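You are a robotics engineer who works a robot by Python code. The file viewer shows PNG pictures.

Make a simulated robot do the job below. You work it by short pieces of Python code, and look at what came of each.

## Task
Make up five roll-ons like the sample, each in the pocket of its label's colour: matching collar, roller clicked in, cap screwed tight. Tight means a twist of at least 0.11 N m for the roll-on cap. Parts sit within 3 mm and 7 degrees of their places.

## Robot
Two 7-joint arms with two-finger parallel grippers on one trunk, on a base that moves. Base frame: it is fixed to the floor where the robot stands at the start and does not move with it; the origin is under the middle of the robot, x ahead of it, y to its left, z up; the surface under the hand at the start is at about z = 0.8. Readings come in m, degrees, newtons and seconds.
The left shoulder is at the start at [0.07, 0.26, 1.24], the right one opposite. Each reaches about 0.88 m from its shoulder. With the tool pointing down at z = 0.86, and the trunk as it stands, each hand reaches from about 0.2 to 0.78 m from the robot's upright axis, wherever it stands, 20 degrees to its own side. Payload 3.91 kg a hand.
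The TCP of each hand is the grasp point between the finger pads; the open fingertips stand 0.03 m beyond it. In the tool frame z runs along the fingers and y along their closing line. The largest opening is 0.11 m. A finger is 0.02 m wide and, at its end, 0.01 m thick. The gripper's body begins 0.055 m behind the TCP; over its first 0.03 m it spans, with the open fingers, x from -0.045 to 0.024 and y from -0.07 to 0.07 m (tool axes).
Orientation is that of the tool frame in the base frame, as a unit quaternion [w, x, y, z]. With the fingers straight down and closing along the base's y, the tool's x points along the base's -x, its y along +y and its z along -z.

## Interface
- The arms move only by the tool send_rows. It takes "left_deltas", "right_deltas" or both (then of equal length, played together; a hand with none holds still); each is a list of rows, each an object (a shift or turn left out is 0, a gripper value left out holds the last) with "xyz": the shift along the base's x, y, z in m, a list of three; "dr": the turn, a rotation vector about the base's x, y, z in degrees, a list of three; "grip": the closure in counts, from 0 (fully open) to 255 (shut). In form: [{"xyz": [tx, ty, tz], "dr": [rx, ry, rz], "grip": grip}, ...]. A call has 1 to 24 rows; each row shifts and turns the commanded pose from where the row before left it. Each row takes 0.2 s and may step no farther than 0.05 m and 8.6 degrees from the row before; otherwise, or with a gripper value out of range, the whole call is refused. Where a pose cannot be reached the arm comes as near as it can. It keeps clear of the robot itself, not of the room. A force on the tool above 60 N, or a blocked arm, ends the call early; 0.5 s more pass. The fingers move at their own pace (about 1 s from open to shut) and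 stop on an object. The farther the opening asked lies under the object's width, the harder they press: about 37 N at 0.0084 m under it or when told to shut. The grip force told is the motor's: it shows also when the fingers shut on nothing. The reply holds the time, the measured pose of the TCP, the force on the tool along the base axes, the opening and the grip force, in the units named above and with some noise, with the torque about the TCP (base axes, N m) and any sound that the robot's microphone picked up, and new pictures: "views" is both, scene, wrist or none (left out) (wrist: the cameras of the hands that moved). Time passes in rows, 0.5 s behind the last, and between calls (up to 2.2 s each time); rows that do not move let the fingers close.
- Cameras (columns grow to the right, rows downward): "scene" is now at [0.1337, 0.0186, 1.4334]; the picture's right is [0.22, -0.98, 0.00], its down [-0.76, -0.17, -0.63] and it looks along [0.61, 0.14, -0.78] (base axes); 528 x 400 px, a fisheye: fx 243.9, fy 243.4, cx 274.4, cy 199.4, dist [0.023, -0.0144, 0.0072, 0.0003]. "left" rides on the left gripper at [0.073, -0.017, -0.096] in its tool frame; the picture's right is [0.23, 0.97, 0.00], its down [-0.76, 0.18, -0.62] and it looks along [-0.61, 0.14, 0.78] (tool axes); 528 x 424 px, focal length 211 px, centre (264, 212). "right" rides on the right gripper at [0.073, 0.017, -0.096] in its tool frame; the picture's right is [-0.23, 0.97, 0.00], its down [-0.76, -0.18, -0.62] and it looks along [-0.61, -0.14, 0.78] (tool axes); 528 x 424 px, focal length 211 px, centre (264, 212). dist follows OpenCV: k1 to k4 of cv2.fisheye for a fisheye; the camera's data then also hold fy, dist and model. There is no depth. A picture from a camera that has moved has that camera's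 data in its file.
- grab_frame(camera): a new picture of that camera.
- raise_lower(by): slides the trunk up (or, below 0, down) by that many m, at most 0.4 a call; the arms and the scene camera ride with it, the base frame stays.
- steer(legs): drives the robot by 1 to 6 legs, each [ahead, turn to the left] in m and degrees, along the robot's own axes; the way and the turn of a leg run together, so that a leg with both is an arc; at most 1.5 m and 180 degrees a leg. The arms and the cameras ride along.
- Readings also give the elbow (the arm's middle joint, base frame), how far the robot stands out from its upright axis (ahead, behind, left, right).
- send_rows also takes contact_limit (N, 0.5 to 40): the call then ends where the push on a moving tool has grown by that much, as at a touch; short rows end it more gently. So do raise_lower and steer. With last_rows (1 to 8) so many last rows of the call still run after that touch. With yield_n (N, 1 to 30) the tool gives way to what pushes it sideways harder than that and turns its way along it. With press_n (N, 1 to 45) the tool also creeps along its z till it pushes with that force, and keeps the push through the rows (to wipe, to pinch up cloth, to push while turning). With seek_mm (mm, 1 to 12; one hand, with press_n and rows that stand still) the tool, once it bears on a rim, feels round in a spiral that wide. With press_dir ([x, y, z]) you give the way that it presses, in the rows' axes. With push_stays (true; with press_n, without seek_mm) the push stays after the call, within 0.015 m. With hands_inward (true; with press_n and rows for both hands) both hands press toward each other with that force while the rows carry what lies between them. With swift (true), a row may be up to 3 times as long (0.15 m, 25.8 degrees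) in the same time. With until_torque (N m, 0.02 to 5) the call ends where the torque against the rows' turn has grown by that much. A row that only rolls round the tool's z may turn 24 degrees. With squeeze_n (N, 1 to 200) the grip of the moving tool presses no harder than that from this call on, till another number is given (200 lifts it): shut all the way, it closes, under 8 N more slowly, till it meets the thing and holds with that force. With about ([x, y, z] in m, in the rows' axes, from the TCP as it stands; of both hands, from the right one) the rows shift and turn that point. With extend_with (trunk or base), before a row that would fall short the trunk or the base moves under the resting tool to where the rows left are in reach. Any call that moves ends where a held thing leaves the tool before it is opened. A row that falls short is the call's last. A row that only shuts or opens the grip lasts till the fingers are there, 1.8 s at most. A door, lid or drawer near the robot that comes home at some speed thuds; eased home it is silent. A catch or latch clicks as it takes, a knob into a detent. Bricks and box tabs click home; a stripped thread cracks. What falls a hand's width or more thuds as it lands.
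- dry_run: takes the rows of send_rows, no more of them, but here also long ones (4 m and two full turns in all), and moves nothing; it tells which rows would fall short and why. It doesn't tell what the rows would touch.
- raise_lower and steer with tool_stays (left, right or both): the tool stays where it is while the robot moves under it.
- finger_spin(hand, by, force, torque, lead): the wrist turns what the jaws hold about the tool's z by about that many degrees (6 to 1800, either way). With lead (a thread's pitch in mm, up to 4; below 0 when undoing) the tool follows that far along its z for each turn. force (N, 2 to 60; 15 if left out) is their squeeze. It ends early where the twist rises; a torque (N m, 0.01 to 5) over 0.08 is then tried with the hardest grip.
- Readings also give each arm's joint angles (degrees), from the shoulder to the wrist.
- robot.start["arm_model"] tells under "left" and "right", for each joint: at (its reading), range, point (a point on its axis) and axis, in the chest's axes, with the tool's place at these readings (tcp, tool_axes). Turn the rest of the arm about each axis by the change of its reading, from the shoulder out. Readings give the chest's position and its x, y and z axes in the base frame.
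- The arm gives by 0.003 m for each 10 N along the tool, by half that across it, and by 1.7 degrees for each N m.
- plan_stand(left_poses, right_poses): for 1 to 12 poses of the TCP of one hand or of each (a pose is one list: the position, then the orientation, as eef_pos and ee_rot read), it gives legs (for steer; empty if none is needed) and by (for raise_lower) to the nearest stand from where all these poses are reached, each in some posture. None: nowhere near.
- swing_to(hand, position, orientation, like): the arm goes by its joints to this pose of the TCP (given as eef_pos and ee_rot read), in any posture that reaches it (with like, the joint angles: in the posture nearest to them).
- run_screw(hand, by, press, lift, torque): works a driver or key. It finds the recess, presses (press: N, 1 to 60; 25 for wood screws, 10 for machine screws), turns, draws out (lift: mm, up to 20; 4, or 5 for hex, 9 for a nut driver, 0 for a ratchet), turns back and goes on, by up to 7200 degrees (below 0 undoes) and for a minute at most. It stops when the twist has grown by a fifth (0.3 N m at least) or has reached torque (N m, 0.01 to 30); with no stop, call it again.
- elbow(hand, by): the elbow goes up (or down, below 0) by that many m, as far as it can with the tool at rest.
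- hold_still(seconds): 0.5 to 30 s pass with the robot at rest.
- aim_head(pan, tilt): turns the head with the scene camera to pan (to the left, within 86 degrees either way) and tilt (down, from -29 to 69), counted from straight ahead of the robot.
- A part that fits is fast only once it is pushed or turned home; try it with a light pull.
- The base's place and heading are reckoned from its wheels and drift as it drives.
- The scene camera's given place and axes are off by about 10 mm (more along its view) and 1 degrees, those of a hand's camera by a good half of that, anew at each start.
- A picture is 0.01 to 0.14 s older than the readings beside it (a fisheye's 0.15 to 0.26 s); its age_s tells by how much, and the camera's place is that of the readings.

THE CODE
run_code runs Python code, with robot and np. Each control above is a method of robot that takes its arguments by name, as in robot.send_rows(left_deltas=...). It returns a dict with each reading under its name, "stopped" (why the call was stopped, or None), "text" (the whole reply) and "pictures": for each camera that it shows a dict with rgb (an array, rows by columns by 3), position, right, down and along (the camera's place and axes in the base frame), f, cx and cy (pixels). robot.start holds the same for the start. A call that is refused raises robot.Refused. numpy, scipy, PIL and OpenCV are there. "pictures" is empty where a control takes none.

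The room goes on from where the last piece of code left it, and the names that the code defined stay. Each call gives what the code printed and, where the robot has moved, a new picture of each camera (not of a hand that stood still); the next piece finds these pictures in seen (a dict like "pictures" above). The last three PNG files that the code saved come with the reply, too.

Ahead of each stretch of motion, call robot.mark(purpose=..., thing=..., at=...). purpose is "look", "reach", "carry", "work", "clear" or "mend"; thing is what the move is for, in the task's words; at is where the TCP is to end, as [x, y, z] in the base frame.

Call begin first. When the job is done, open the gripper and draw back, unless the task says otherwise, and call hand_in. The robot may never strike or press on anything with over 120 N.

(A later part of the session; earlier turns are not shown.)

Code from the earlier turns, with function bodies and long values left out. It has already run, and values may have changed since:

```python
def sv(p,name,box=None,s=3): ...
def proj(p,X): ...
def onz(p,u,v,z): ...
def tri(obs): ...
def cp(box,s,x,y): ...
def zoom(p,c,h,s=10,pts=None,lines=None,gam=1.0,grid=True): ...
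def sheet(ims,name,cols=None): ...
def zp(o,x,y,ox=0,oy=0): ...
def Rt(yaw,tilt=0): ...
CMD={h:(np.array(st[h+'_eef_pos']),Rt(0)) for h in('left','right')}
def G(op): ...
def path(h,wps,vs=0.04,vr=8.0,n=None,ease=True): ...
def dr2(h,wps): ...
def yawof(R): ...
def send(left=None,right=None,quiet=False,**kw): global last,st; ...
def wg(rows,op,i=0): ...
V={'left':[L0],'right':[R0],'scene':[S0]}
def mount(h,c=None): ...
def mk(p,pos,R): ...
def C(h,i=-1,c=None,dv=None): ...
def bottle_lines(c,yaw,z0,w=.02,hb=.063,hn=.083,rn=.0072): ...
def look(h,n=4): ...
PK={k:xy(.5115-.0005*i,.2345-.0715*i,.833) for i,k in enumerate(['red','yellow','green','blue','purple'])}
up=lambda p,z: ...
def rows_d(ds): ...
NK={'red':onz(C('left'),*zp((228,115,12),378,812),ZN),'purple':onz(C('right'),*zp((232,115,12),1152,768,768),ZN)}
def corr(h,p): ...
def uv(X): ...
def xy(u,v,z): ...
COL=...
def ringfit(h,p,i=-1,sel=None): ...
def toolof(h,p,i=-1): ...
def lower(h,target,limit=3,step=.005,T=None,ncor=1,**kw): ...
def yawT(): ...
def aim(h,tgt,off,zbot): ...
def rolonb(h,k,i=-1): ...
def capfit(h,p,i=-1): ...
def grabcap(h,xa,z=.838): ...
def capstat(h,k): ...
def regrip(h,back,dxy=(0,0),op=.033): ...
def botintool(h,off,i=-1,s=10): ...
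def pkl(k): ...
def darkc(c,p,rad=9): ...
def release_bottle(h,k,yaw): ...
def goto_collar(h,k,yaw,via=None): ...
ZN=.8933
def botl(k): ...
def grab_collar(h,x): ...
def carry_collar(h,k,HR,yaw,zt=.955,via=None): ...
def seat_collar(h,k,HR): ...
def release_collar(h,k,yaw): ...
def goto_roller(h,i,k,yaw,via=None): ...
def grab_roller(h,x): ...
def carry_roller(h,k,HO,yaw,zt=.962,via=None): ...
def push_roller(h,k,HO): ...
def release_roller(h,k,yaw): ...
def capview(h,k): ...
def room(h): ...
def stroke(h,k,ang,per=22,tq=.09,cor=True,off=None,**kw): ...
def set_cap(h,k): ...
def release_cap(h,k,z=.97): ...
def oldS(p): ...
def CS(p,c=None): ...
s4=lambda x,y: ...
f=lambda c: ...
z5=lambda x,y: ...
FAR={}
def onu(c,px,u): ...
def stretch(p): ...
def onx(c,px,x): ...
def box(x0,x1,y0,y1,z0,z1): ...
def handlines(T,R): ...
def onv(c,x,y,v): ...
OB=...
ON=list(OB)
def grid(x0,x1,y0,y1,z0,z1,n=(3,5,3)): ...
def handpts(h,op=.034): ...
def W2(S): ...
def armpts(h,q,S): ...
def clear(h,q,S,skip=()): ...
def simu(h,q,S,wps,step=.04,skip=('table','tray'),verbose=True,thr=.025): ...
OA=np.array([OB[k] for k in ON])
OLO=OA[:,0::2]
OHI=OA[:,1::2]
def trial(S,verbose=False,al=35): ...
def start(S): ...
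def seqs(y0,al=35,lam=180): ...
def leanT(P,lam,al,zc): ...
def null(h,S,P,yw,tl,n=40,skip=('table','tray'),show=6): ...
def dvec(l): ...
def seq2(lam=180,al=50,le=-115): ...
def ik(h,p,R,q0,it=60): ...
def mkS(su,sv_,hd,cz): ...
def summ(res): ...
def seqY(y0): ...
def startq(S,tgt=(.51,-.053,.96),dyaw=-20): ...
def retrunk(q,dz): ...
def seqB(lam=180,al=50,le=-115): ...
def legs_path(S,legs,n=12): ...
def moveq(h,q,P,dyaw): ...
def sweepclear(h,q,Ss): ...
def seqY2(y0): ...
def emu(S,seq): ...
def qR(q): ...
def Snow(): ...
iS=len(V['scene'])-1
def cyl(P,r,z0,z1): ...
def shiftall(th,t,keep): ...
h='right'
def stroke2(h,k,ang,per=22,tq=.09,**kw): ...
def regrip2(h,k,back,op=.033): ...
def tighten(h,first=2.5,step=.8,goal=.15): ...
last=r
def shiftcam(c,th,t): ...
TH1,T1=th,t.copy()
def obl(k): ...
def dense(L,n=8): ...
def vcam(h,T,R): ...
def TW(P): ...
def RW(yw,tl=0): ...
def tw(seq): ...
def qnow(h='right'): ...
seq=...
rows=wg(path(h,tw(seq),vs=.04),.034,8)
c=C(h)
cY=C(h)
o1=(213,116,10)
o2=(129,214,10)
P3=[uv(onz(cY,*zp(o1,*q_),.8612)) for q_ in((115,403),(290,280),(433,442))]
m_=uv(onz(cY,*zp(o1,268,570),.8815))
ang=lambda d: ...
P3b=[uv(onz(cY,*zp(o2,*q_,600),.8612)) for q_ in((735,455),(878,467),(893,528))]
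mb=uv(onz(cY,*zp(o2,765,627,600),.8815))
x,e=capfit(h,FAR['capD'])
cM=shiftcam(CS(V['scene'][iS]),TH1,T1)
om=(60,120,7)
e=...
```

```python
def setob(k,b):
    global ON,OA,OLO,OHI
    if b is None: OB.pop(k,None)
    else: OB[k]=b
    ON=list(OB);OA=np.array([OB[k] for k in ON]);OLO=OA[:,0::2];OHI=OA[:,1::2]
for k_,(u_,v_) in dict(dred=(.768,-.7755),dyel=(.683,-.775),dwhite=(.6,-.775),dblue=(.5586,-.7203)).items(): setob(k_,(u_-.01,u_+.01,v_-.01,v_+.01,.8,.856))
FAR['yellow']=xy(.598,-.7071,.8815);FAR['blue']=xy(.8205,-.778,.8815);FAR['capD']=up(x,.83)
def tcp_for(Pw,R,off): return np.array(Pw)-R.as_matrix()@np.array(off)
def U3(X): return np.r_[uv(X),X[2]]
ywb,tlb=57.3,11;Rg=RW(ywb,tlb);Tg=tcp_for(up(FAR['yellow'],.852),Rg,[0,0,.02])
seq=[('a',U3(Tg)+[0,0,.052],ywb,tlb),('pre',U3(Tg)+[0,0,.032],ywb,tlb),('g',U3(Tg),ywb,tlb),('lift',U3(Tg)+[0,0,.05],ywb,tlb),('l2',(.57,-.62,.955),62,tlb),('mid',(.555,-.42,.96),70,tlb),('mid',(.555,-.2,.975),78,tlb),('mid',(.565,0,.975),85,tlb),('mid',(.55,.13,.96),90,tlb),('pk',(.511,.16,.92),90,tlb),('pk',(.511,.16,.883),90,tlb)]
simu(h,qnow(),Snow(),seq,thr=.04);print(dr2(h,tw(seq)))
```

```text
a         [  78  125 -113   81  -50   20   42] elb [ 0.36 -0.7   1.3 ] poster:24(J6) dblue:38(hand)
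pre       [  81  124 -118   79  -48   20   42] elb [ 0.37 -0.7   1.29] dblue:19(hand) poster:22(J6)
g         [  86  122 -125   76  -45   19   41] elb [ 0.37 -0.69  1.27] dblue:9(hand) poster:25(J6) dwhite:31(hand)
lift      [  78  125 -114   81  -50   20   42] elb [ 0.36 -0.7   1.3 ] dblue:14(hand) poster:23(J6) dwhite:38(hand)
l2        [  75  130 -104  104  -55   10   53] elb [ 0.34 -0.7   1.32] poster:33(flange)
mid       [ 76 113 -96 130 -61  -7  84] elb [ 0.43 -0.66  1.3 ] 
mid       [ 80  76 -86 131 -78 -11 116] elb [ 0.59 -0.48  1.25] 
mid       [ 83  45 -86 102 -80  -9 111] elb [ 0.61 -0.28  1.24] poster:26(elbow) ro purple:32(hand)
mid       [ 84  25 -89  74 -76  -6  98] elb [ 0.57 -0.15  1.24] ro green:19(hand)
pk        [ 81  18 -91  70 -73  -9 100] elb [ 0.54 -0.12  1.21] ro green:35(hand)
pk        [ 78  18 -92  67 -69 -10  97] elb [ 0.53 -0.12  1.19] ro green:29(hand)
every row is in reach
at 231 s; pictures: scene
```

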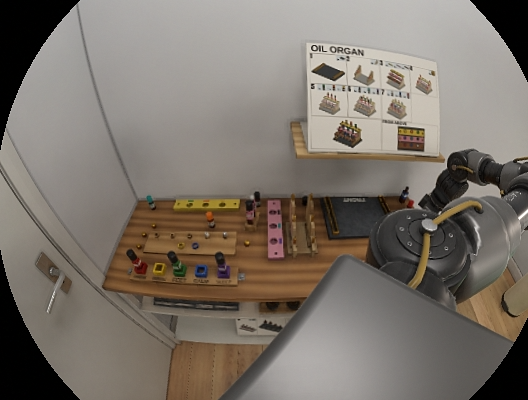

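```python
tlb=13;Rg=RW(ywb,tlb);Tg=tcp_for(up(FAR['yellow'],.852),Rg,[0,0,.02])
robot.mark(purpose='reach',thing='yellow bottle',at=list(Tg))
p=corr(h,Tg+[0,0,.036]);send(right=path(h,[(p+[0,0,.016],Rg),(p,Rg)],vs=.025,vr=7));look(h,8);c=C(h)
Ls=bottle_lines(FAR['yellow'],ywb+yawT(),.8,.02,.0615,.0815)
sheet([zoom(c,(262,170),(36,48),10,gam=.6),zoom(c,(262,170),(36,48),10,gam=.6,lines=Ls)],'a.png')
print(toolof(h,up(FAR['yellow'],.852)),(Tg-c['T'])*1e3)
```

```text
t=232.2 stopped=None
 right: p=[0.7312, -0.566, 0.9092] yaw=69.4 F=[-0.2, 0.1, -0.5] T=[-0.01, -0.01, 0.01] op=0.034 gf=0.0 q=[79.9, 125.0, -116.6, 80.0, -47.6, 21.2, 41.7]
 right joints allow a turn about the tool's z of: [150.0, -260.0]
right view 23 T [ 0.7316 -0.5657  0.9107] cmd [ 0.7336 -0.5651  0.9116] yaw 69.5 [0.0784 0.2091]
a.png 720 960 [(226, 122, 10), (226, 122, 10)]
[ 0.0098 -0.0019  0.058 ] [  1.3883  -1.7302 -39.1933]
at 232 s; pictures: scene, right, a.png
```

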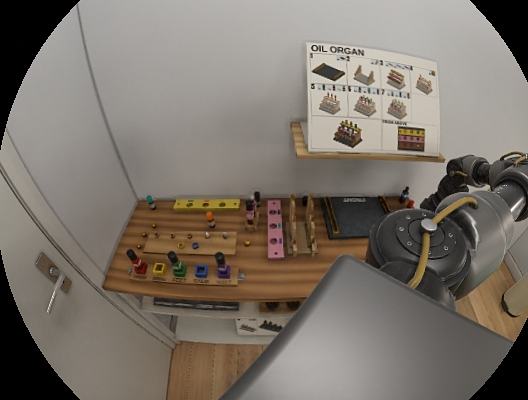

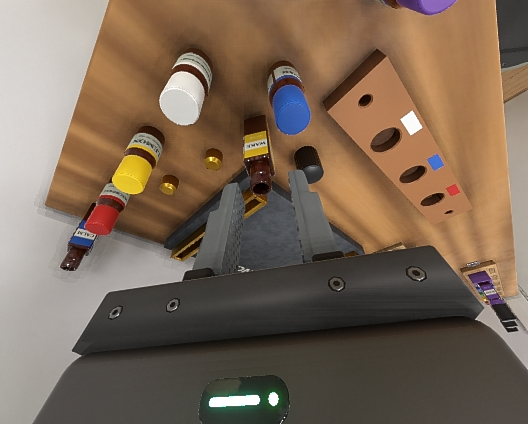

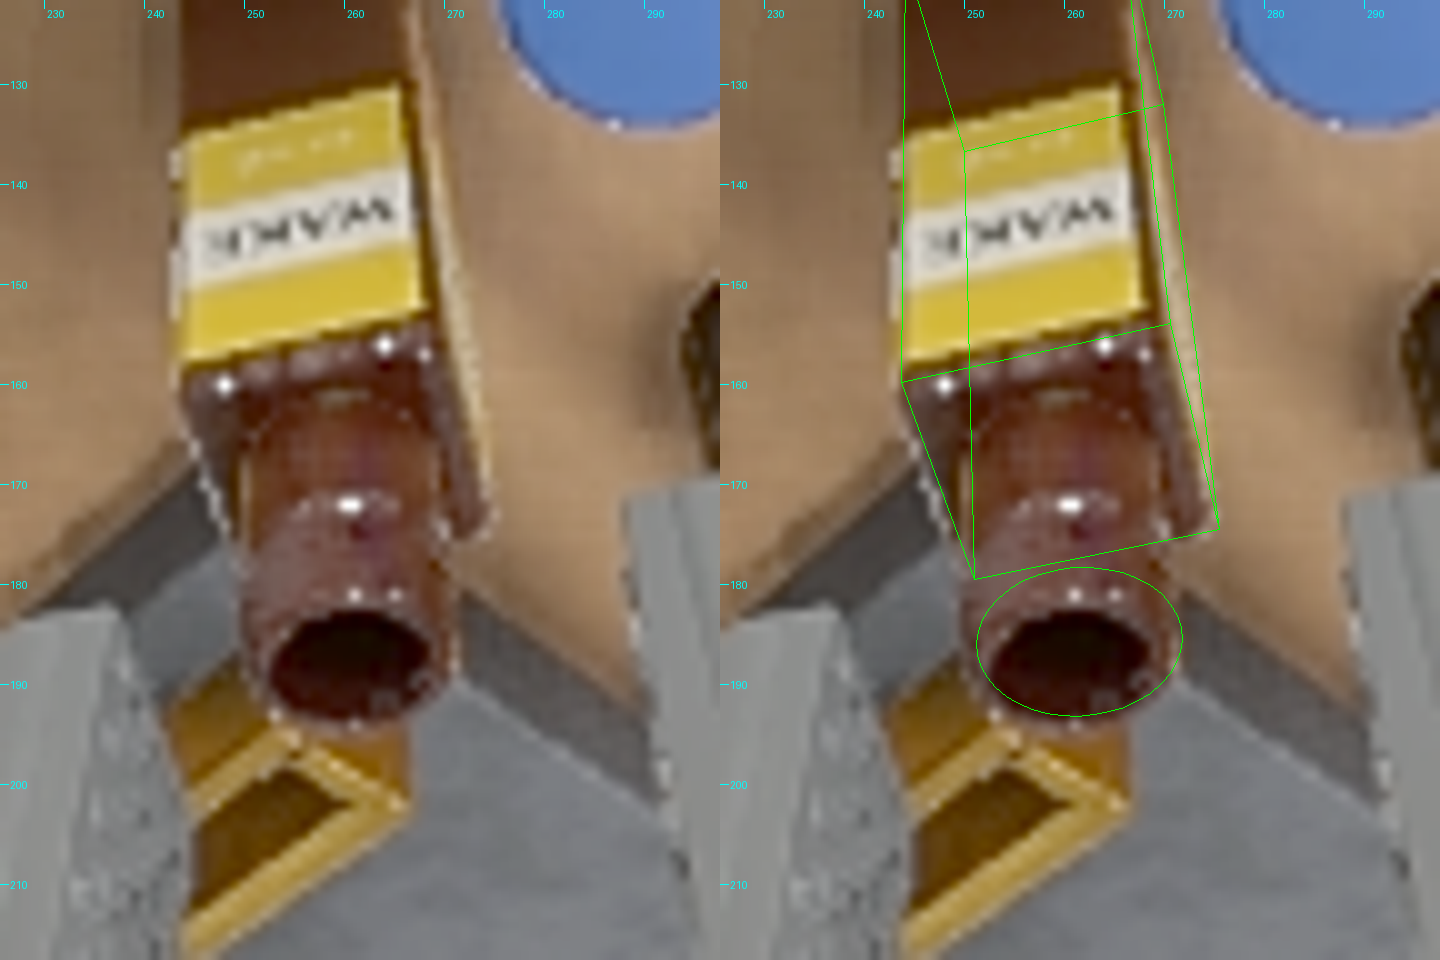

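```python
iY2=len(V[h])-1
m_=onz(c,*zp((226,122,10),350,662),.8815);print((m_-FAR['yellow'])*1e3);FAR['yellow']=up((m_+FAR['yellow'])/2,.8815)
Tg=tcp_for(up(FAR['yellow'],.852),Rg,[0,0,.02])
r=lower(h,Tg,limit=3,step=.008)
if not r['stopped']:
    look(h);print('before closing',toolof(h,up(FAR['yellow'],.852)))
    if abs(toolof(h,up(FAR['yellow'],.852))[1])<.0025:
        send(right=[{'grip':255}],squeeze_n=12);look(h,8);c=C(h)
Ls=bottle_lines(FAR['yellow'],ywb+yawT(),.8,.02,.0615,.0815)
sheet([zoom(C(h),(262,190),(36,52),10,gam=.6),zoom(C(h),(262,190),(36,52),10,gam=.6,lines=Ls)],'a.png')
```

```text
[1.4943 1.017  0.    ]
t=234.1 stopped=None
 right: p=[0.7334, -0.5664, 0.8707] yaw=69.4 F=[0.1, 1.2, 0.5] T=[0.03, 0.04, -0.02] op=0.034 gf=0.1 q=[86.1, 122.6, -125.6, 75.8, -43.8, 20.9, 40.9]
 right joints allow a turn about the tool's z of: [150.0, -260.0]
right view 24 T [ 0.7331 -0.5664  0.871 ] cmd [ 0.7358 -0.5663  0.8724] yaw 69.4 [0.0783 0.21  ]
before closing [ 0.0001 -0.0007  0.0195]
t=235.6 stopped=None
 right: p=[0.7337, -0.5665, 0.8709] yaw=69.4 F=[0.0, -1.3, 0.1] T=[-0.03, -0.02, -0.02] op=0.0205 gf=9.8 q=[86.1, 122.5, -125.7, 75.6, -43.8, 21.0, 40.9]
 left_mean force: [-0.03, 0.08, 0.03]
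 right_mean force: [-0.17, 0.05, 0.24]
 right joints allow a turn about the tool's z of: [150.0, -260.0]
right view 25 T [ 0.7333 -0.5667  0.8712] cmd [ 0.7358 -0.5663  0.8724] yaw 69.4 [0.0779 0.2091]
a.png 720 1040 [(226, 138, 10), (226, 138, 10)]
at 236 s; pictures: scene, right, a.png
```

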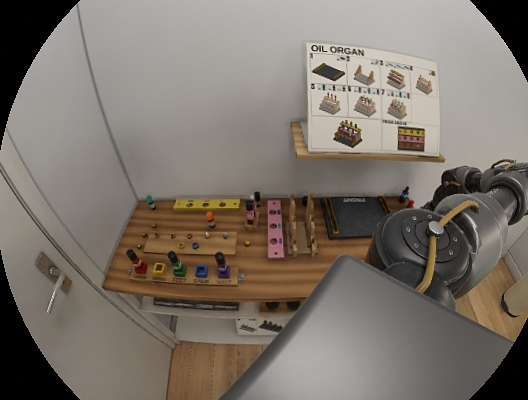

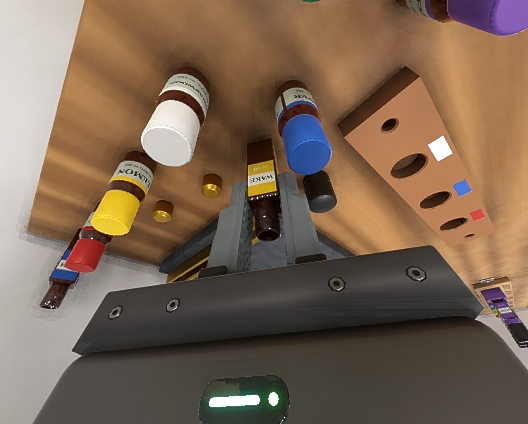

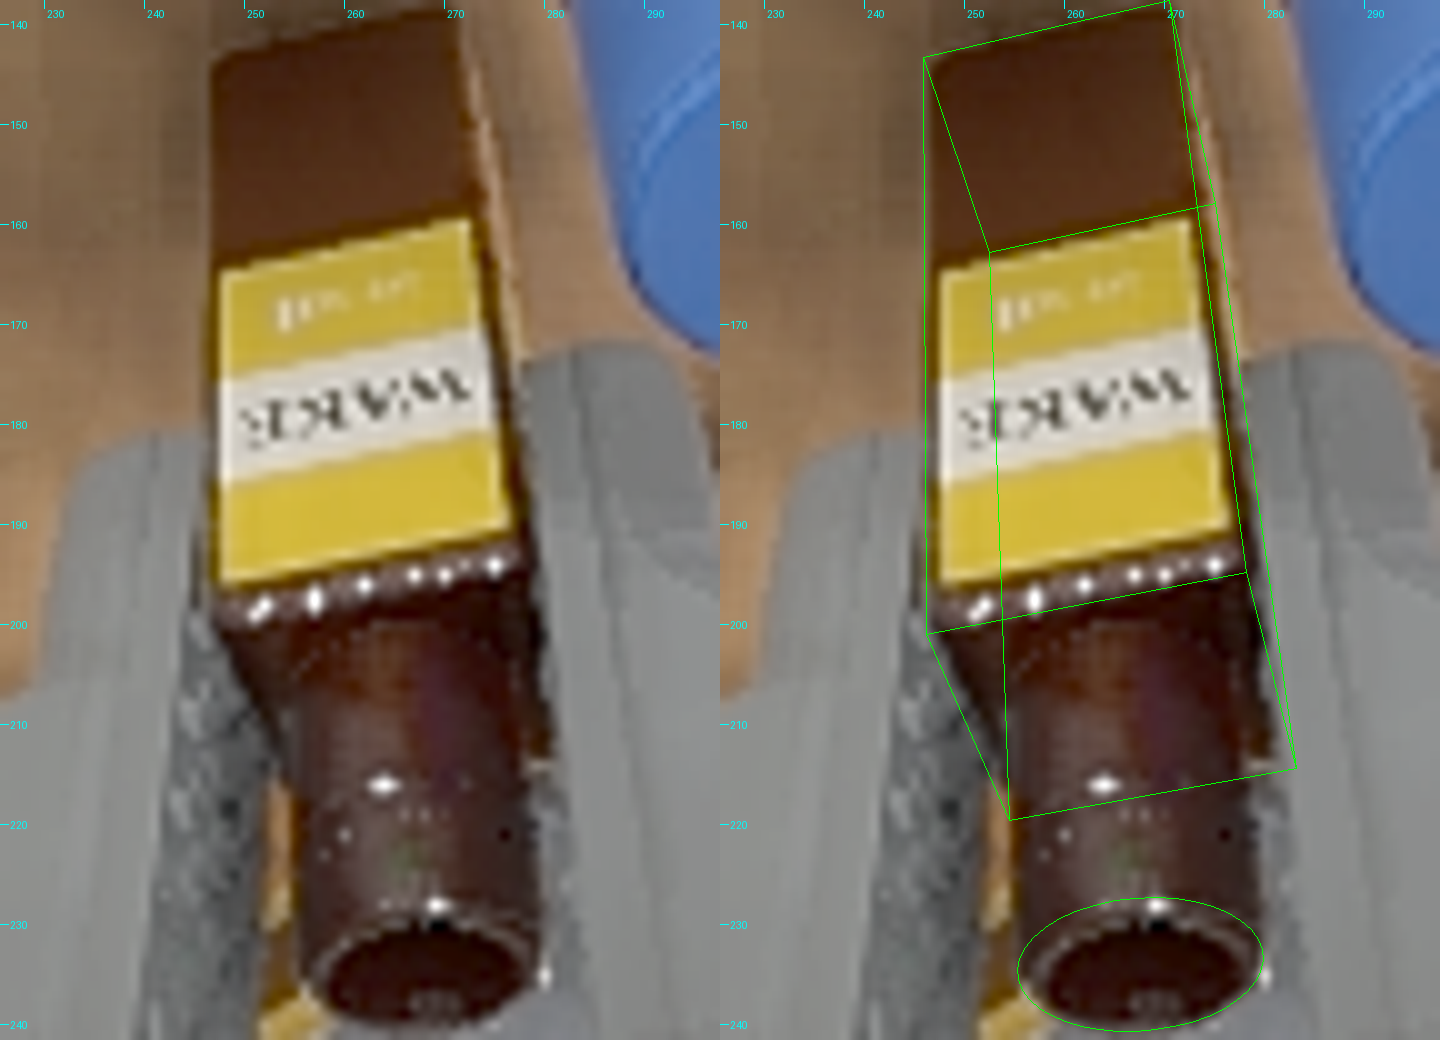

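```python
iY3=len(V[h])-1
HBy=toolof(h,up(FAR['yellow'],.8));HBy[1]=0;AXy=c['R'].T@[0,0,1.];print(HBy,AXy)
k='yellow';Rp=RW(90,tlb);Tp=tcp_for(up(PK[k],.846),Rp,HBy);p0=CMD[h][0];u3=U3(Tp)
seq=[('lift',U3(p0)+[.002,.002,.05],ywb,tlb),('l2',(.575,-.62,.955),62,tlb),('mid',(.555,-.42,.965),70,tlb),('mid',(.555,-.2,.978),78,tlb),('mid',(.565,0,.978),85,tlb),('mid',(.545,.135,.968),90,tlb),('pk',u3+[0,0,.022],90,tlb),('pk',u3,90,tlb)]
q_,res=simu(h,qnow(),Snow(),seq,thr=.03);print(dr2(h,tw(seq)))
rows=path(h,tw(seq),vs=.046);print(len(rows))
if q_ is not None and len(rows)<=24:
    robot.mark(purpose='carry',thing='yellow bottle',at=list(Tp-[0,0,.034]))
    send(right=rows);look(h,8);c=C(h)
    def heldlines(c,HB_,AX_):
        Z=AX_/np.linalg.norm(AX_);Y=np.array([0,1.,0]);Y=Y-Z*(Y@Z);Y/=np.linalg.norm(Y);M=np.c_[np.cross(Y,Z),Y,Z]
        return [(np.array(l)@M.T+HB_)@c['R'].T+c['T'] for l in bottle_lines([0,0],0,0,.02,.0615,.0815)]
    sheet([zoom(c,(262,165),(36,60),9,gam=.6),zoom(c,(262,165),(36,60),9,gam=.6,lines=pkl(k)+heldlines(c,HBy,AXy))],'a.png')
    print('bottom',U3(c['T']+c['R']@HBy),'axis',c['R']@AXy,'pocket',uv(PK[k]))
```

```text
[0.0115 0.     0.0704] [-0.2232  0.0006 -0.9748]
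lift      [  78  125 -114   80  -48   22   42] elb [ 0.36 -0.7   1.3 ] dblue:16(hand) poster:23(J6)
l2        [  75  130 -104  103  -53   12   52] elb [ 0.33 -0.7   1.32] 
mid       [ 76 115 -96 131 -59  -6  82] elb [ 0.42 -0.67  1.3 ] 
mid       [ 79  77 -85 132 -76 -11 115] elb [ 0.59 -0.49  1.25] 
mid       [ 83  46 -85 104 -79 -10 111] elb [ 0.61 -0.29  1.24] poster:26(elbow)
mid       [ 84  25 -88  77 -76  -7  99] elb [ 0.57 -0.16  1.24] ro green:26(hand)
pk        [ 82  21 -89  75 -73 -10 102] elb [ 0.55 -0.13  1.22] 
pk        [ 80  20 -90  73 -71 -11 100] elb [ 0.55 -0.13  1.21] 
every row is in reach
23
t=240.8 stopped=None
 right: p=[0.4695, 0.2659, 0.9187] yaw=102.2 F=[-0.4, 0.4, 0.4] T=[0.03, -0.01, -0.01] op=0.0205 gf=9.9 q=[82.8, 20.1, -96.4, 74.0, -66.6, -6.9, 102.2]
 right joints allow a turn about the tool's z of: [80.0, -300.0]
right view 26 T [0.4694 0.2661 0.9188] cmd [0.4689 0.2651 0.9172] yaw 102.2 [-0.0502  0.2236]
a.png 648 1080 [(226, 105, 9), (226, 105, 9)]
bottom [0.5115 0.1642 0.8477] axis [ 0.0025 -0.0057  1.    ] pocket [0.511 0.163]
at 241 s; pictures: scene, right, a.png
```

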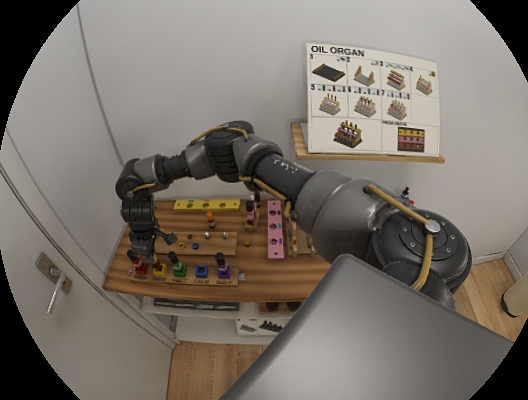

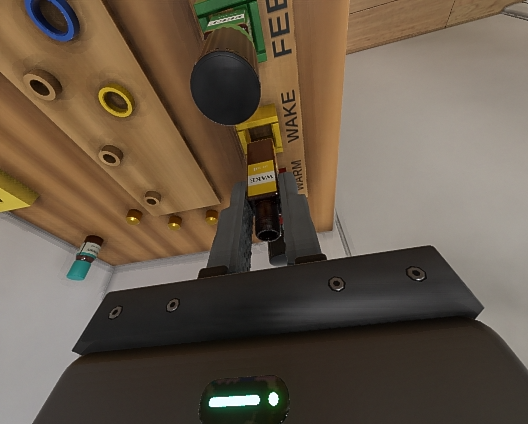

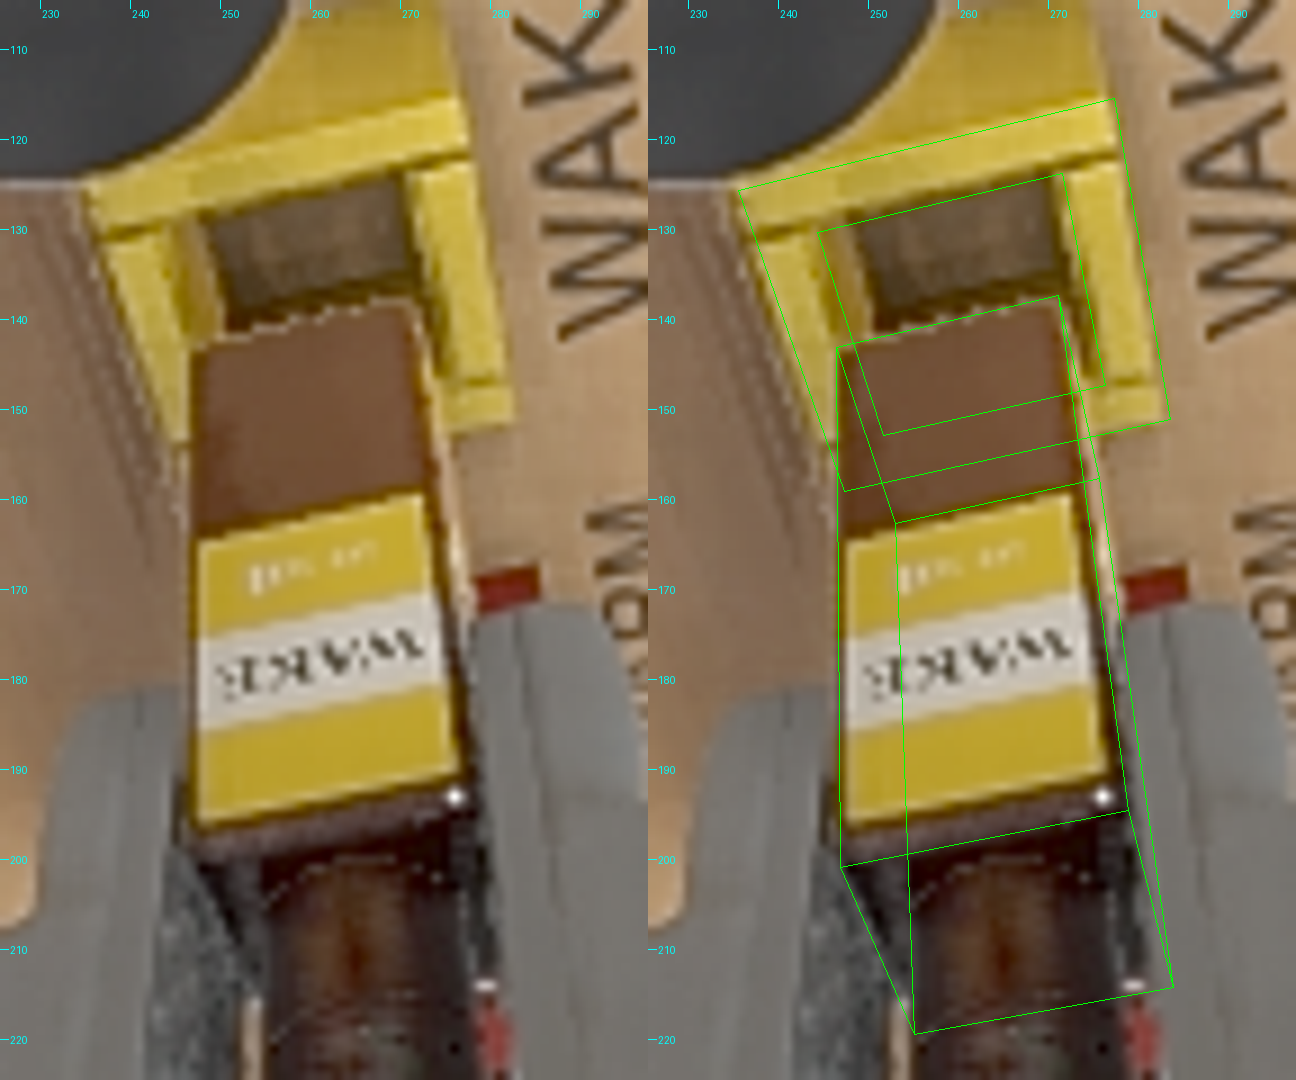

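```python
PK[k]=xy(uv(PK[k])[0]+.0004,uv(PK[k])[1]-.0002,.833)
r=lower(h,aim(h,PK[k],HBy,.8095),limit=4,step=.004);look(h);c=C(h)
print('bottom',U3(c['T']+c['R']@HBy))
sheet([zoom(c,(262,175),(36,52),9,gam=.6,lines=pkl(k))],'a.png')
```

```text
t=242.5 stopped=stopped in row 6 (right hand): the force on the tool changed by as much as was asked; the commanded pose now lies on the row's line, as far along as the tool got
 right: p=[0.4688, 0.2634, 0.902] yaw=102.2 F=[1.7, 0.6, 0.1] T=[0.04, -0.05, -0.02] op=0.0205 gf=9.5 q=[81.1, 20.1, -96.6, 73.7, -65.3, -8.2, 101.5]
 right joints allow a turn about the tool's z of: [80.0, -300.0]
 stopped in row 6 (right hand): the force on the tool changed by as much as was asked; the commanded pose now lies on the row's line, as far along as the tool got
right view 27 T [0.4684 0.2632 0.9028] cmd [0.4688 0.2634 0.902 ] yaw 102.2 [-0.0477  0.2253]
bottom [0.5101 0.1616 0.8317]
a.png 648 936 [(226, 123, 9)]
at 243 s; pictures: scene, right, a.png
```

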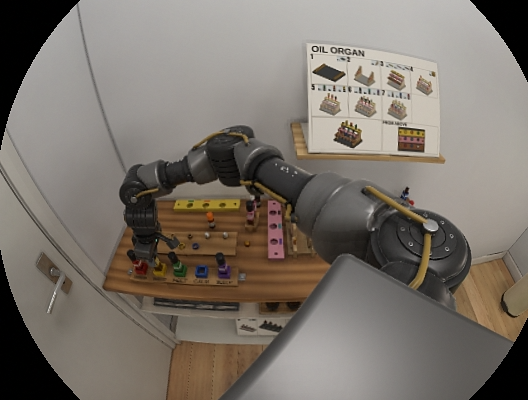

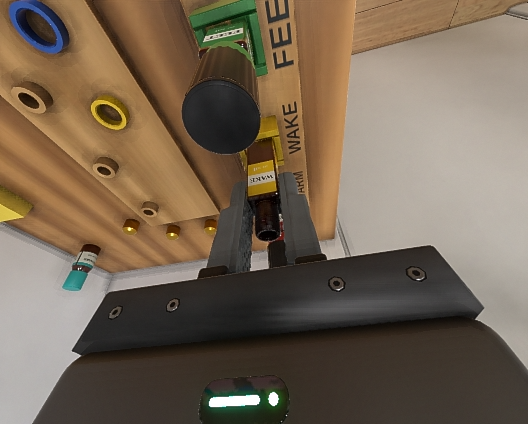

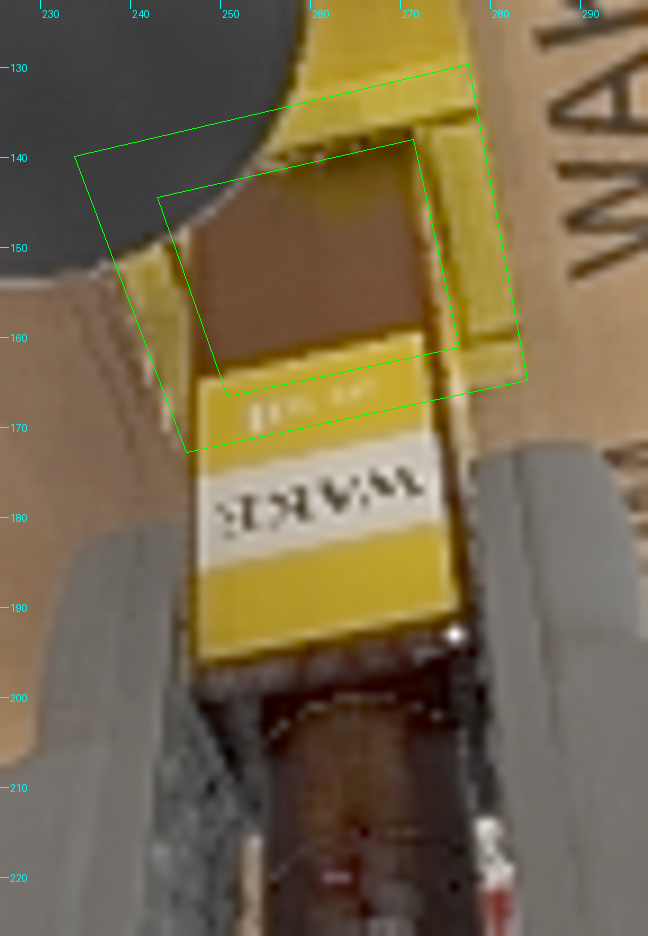

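```python
d=aim(h,PK[k],HBy,.8095)-c['T'];print(d*1e3)
rows=rows_d([[d[0],d[1]*.85,.0006],[0,0,-.002]]+[[0,0,(d[2]+.0014)/5]]*5)
r=send(right=rows,contact_limit=4);look(h);c=C(h);print('bottom',U3(c['T']+c['R']@HBy))
sheet([zoom(c,(262,185),(36,52),9,gam=.6,lines=pkl(k)+heldlines(c,HBy,AXy))],'a.png')
```

```text
[  1.0115   1.4011 -22.1775]
t=244.7 stopped=stopped in row 7 (right hand): the force on the tool changed by as much as was asked; the commanded pose now lies on the row's line, as far along as the tool got
 right: p=[0.469, 0.2644, 0.8833] yaw=102.2 F=[0.6, 1.1, 1.2] T=[-0.02, -0.04, -0.03] op=0.0205 gf=9.7 q=[79.2, 19.3, -97.1, 71.1, -63.6, -8.5, 99.6]
 right joints allow a turn about the tool's z of: [80.0, -300.0]
 stopped in row 7 (right hand): the force on the tool changed by as much as was asked; the commanded pose now lies on the row's line, as far along as the tool got
right view 28 T [0.469  0.2646 0.8834] cmd [0.469  0.2644 0.8833] yaw 102.2 [-0.0498  0.2219]
bottom [0.5108 0.1627 0.8122]
a.png 648 936 [(226, 133, 9)]
at 245 s; pictures: scene, right, a.png
```

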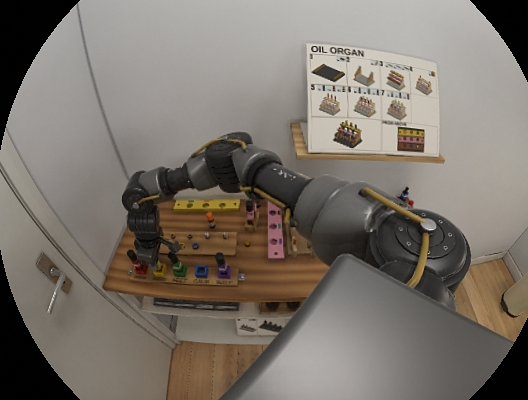

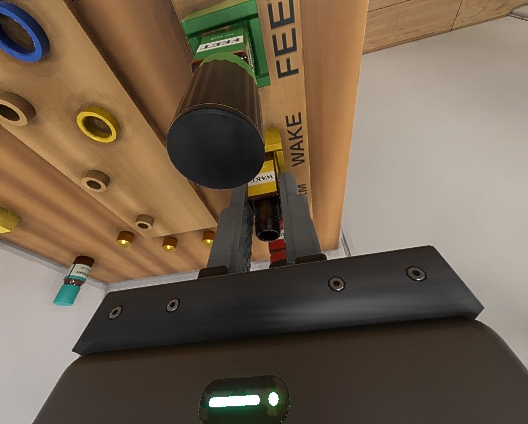

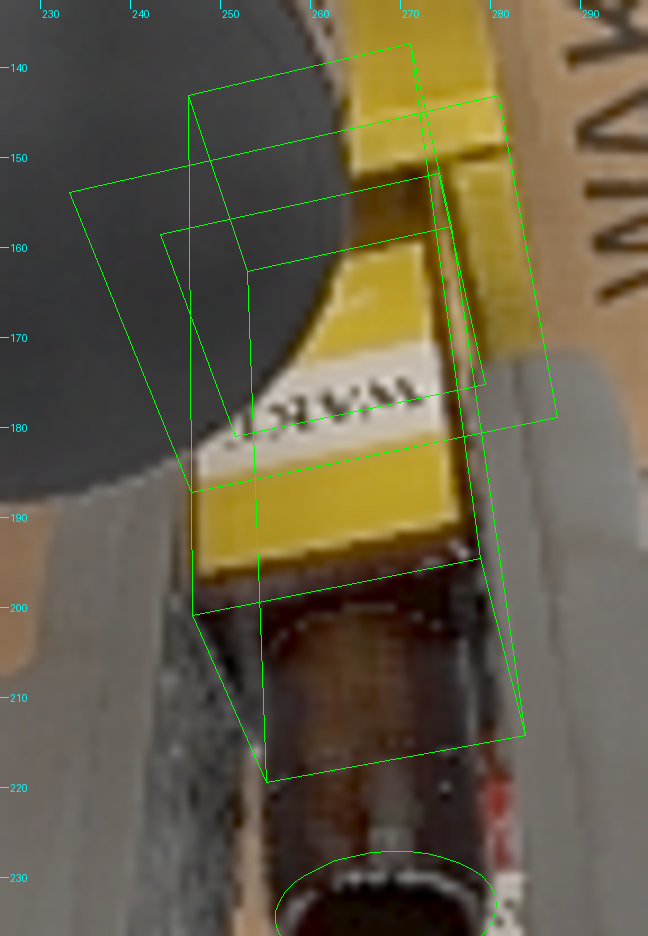

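```python
YW=90+yawT()
robot.mark(purpose='clear',thing='yellow bottle',at=[*PK[k][:2],.94])
p0=CMD[h][0];send(right=[{'grip':G(.034)}]+path(h,[(p0+[0,0,.025],RW(90,tlb*.6)),(up(PK[k],.942),YW)],vs=.035));look(h);c=C(h)
u=darkc(c,up(PK[k],.8925));NK[k]=up(onz(c,*u,.8925),ZN);print('neck',uv(NK[k]),'pocket',uv(PK[k]))
z1=zoom(c,(262,165),(34,44),10,gam=.6,lines=botl(k)[:2],pts=[u])
p0=CMD[h][0];p=COL[k];via=[(up(p0+(p-p0)*.6,.935),YW)]
seq=[('v',U3(via[0][0]),90,0),('h',U3(up(p,.885)),90,0),('c',U3(up(p,.84)),90,0)];simu(h,qnow(),Snow(),seq,thr=.03);t_=dr2(h,tw(seq));print(t_)
if 'every row' in t_:
    x,z2=goto_collar(h,k,YW,via);sheet([z1,z2],'a.png')
```

```text
t=246.3 stopped=None
 right: p=[0.4695, 0.2689, 0.9417] yaw=102.0 F=[0.7, 0.3, 0.1] T=[0.0, 0.04, 0.0] op=0.0349 gf=0.1 q=[88.9, 8.4, -104.2, 56.8, -77.4, 6.6, 99.1]
 right joints allow a turn about the tool's z of: [70.0, -290.0]
right view 29 T [0.4691 0.2696 0.9415] cmd [0.4684 0.2695 0.942 ] yaw 102.0 [0.0046 0.0004]
neck [0.511  0.1626] pocket [0.5114 0.1628]
v         [  89   13 -107   53  -76    9   90] elb [ 0.52 -0.09  1.25] 
h         [  84   13 -111   42  -70   13   82] elb [ 0.52 -0.09  1.22] 
c         [  79    9 -115   33  -66   16   79] elb [ 0.5  -0.08  1.19] 
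every row is in reach
t=247.9 stopped=None
 right: p=[0.5806, 0.2432, 0.8632] yaw=102.2 F=[0.4, -0.8, 0.0] T=[-0.03, 0.0, -0.02] op=0.0349 gf=0.0 q=[83.6, 11.8, -119.1, 42.1, -64.2, 17.3, 85.5]
 right joints allow a turn about the tool's z of: [110.0, -280.0]
right view 30 T [0.5802 0.2422 0.8638] cmd [0.5832 0.2425 0.863 ] yaw 102.2 [ 0.0038 -0.0022]
yellow collar [0.5833 0.242 ] 0.14729715351829714 [ 0.15   -0.5792] [ 0.0007 -0.0028  0.0568]
a.png 680 880 [(228, 121, 10), (228, 126, 10)]
at 248 s; pictures: scene, right, a.png
```

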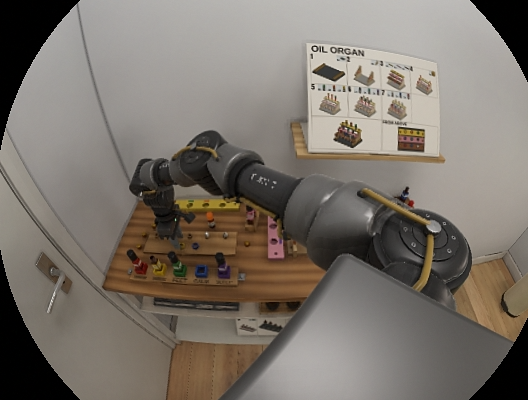

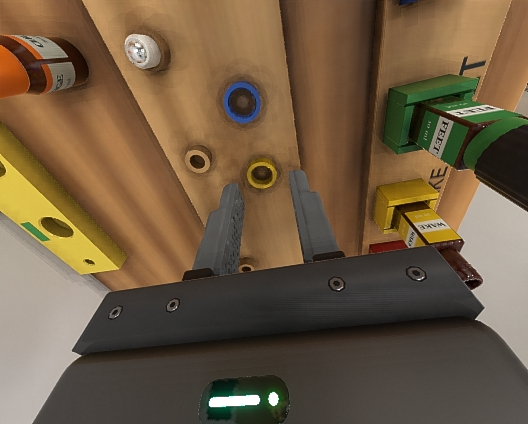

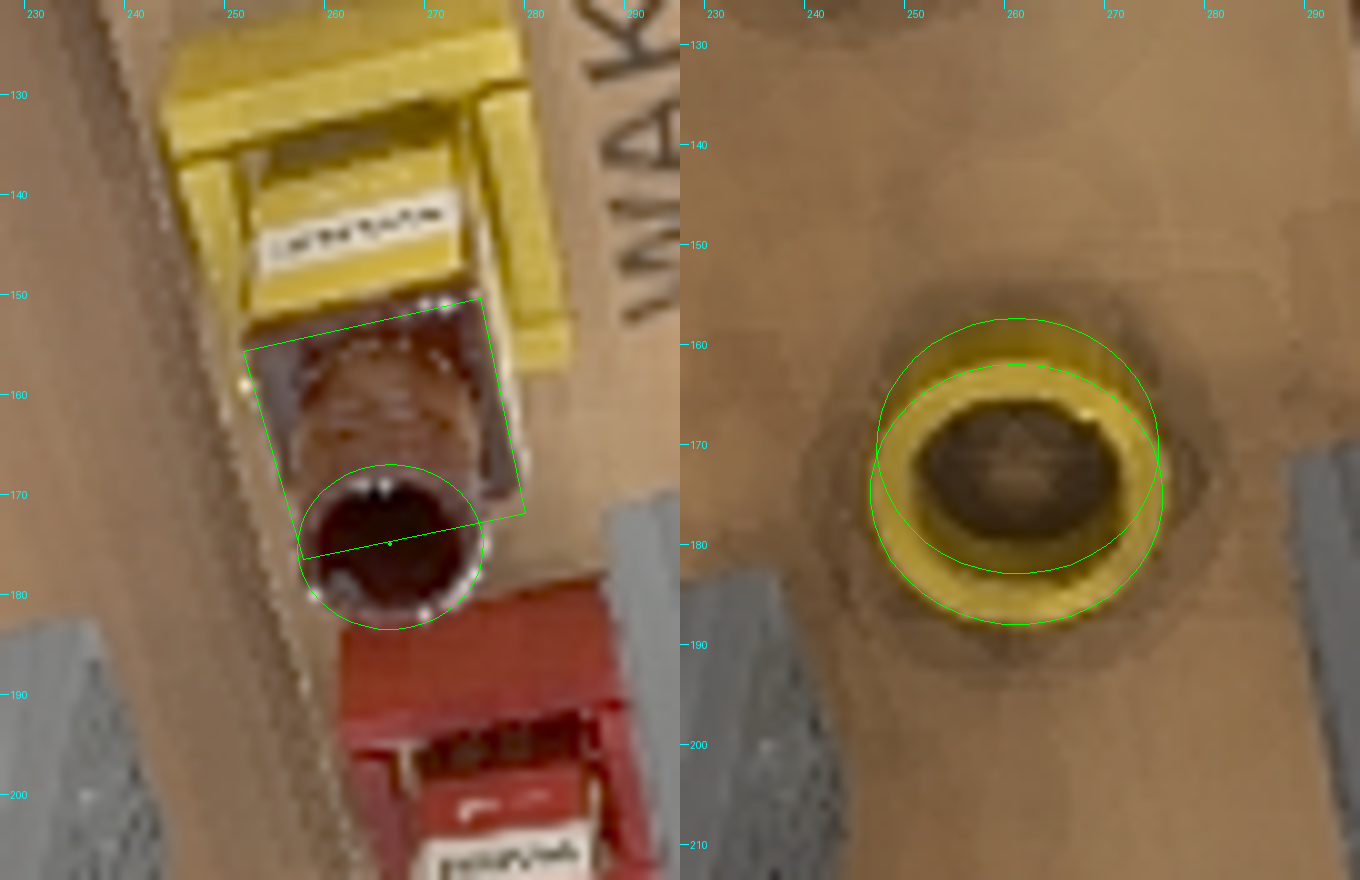

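```python
xb,eb=ringfit(h,COL['blue']);print('blue collar',(xb[:2]-COL['blue'][:2])*1e3,eb)
HR=grab_collar(h,x)
if HR is not None:
    p0=CMD[h][0];p=up(NK[k],.93)
    carry_collar(h,k,HR,YW,via=[(up(p0,.885),YW),(up(p0+(p-p0)*.35,.94),YW),(up(p0+(p-p0)*.85,.955),YW)])
```

```text
blue collar [ 0.382  -0.3681] 0.21224221352345624
t=249.5 stopped=None
 right: p=[0.5854, 0.2414, 0.8402] yaw=102.0 F=[0.4, -0.4, -0.3] T=[0.03, -0.02, 0.0] op=0.0349 gf=0.2 q=[80.6, 9.5, -121.2, 35.6, -62.1, 19.7, 83.3]
 right joints allow a turn about the tool's z of: [110.0, -270.0]
t=250.8 stopped=None
 right: p=[0.5858, 0.2417, 0.8402] yaw=102.0 F=[0.3, -1.0, 1.7] T=[-0.02, -0.01, 0.01] op=0.0222 gf=10.5 q=[80.5, 9.2, -121.5, 34.9, -62.1, 20.2, 83.1]
 left_mean force: [-0.06, 0.01, -0.17]
 right_mean force: [0.01, 0.02, 0.26]
 right joints allow a turn about the tool's z of: [110.0, -270.0]
right view 31 T [0.5853 0.2423 0.84  ] cmd [0.5863 0.2423 0.8387] yaw 102.0 [ 0.0032 -0.0027]
held [-0.0004 -0.0003  0.033 ] 0.20323513572526156
t=252.7 stopped=None
 right: p=[0.4709, 0.2705, 0.9367] yaw=101.9 F=[0.1, 1.0, 0.3] T=[-0.01, 0.06, -0.04] op=0.0222 gf=10.0 q=[91.7, 7.4, -113.3, 58.7, -71.1, 13.1, 102.8]
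 right joints allow a turn about the tool's z of: [80.0, -290.0]
right view 32 T [0.47   0.2701 0.9366] cmd [0.4679 0.2687 0.9353] yaw 102.0 [ 0.003  -0.0028]
held [-0.0003 -0.0003  0.033 ] 0.3148233882148582 neck [0.0004 0.0022 0.0432]
a.png 864 1104 [(226, 126, 12), (226, 126, 12)]
at 253 s; pictures: scene, right, a.png
```

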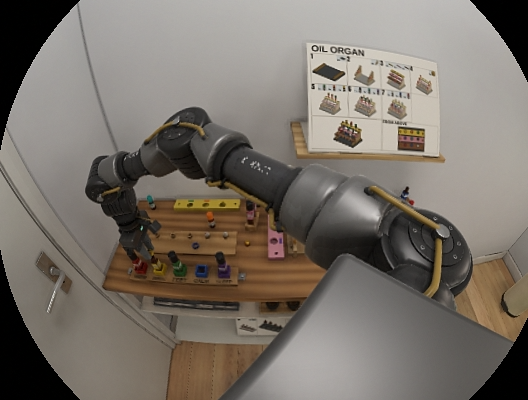

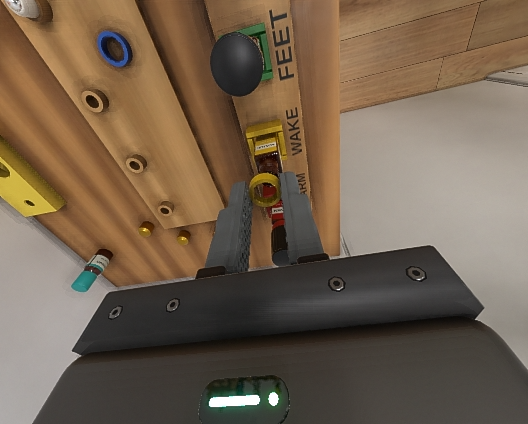

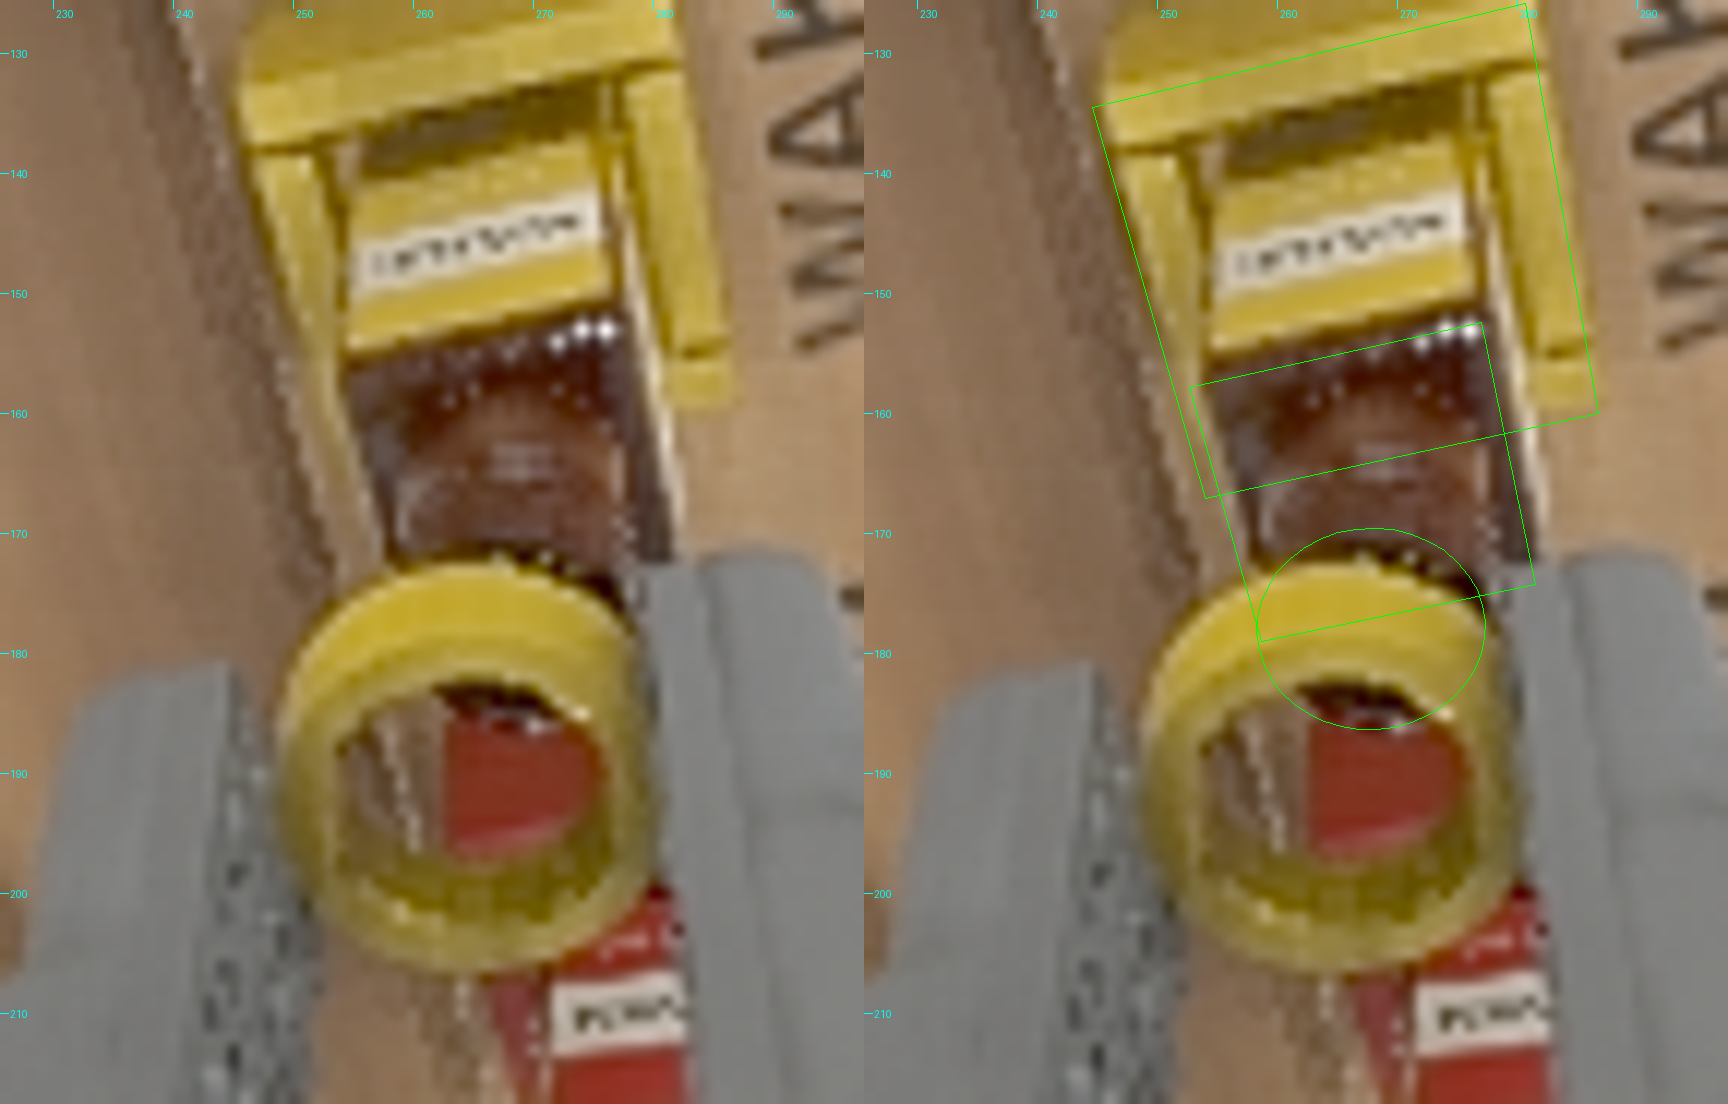

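```python
def lower2(h,target,fade=.6,**kw):
    e=C(h)['T']-CMD[h][0];e[2]=0
    return lower(h,np.array(target)+fade*e,**kw)
c=C(h);NK[k]=NK[k]+c['R']@np.array([.0002,.0005,0]);NK[k][2]=ZN
r=lower2(h,aim(h,NK[k],HR,.8957),limit=3,step=.004);look(h);c=C(h);print('neck',toolof(h,NK[k]),'collar',HR)
sheet([zoom(c,(262,178),(30,40),12,gam=.6),zoom(c,(262,178),(30,40),12,gam=.6,lines=botl(k))],'b.png')
if np.linalg.norm((toolof(h,NK[k])-HR)[:2])<.0012:
    print(seat_collar(h,k,HR));sheet([zoom(C(h),(262,180),(36,46),10,gam=.6)],'a.png')
```

```text
t=253.5 stopped=None
 right: p=[0.4676, 0.2701, 0.9277] yaw=102.0 F=[-0.5, -0.2, -0.5] T=[0.03, 0.0, 0.01] op=0.0222 gf=10.1 q=[90.8, 7.4, -113.2, 58.8, -70.6, 12.3, 103.0]
 right joints allow a turn about the tool's z of: [80.0, -290.0]
right view 33 T [0.4671 0.2694 0.9285] cmd [0.4665 0.2679 0.9274] yaw 102.1 [ 0.0042 -0.0023]
neck [ 0.0005 -0.0003  0.0352] collar [-0.0004 -0.0003  0.033 ]
b.png 720 960 [(232, 138, 12), (232, 138, 12)]
t=255.1 stopped=None
 right: p=[0.4664, 0.2685, 0.9057] yaw=102.0 F=[0.6, -0.3, 0.7] T=[0.02, 0.02, -0.03] op=0.0222 gf=10.0 q=[88.5, 7.0, -113.6, 57.5, -69.0, 11.1, 102.5]
 right joints allow a turn about the tool's z of: [80.0, -290.0]
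right view 34 T [0.4654 0.2678 0.9061] cmd [0.4667 0.267  0.9043] yaw 102.1 [ 0.0032 -0.0019]
collar bottom 0.8731458516725099
True
a.png 720 920 [(226, 134, 10)]
at 255 s; pictures: scene, right, b.png, a.png
```

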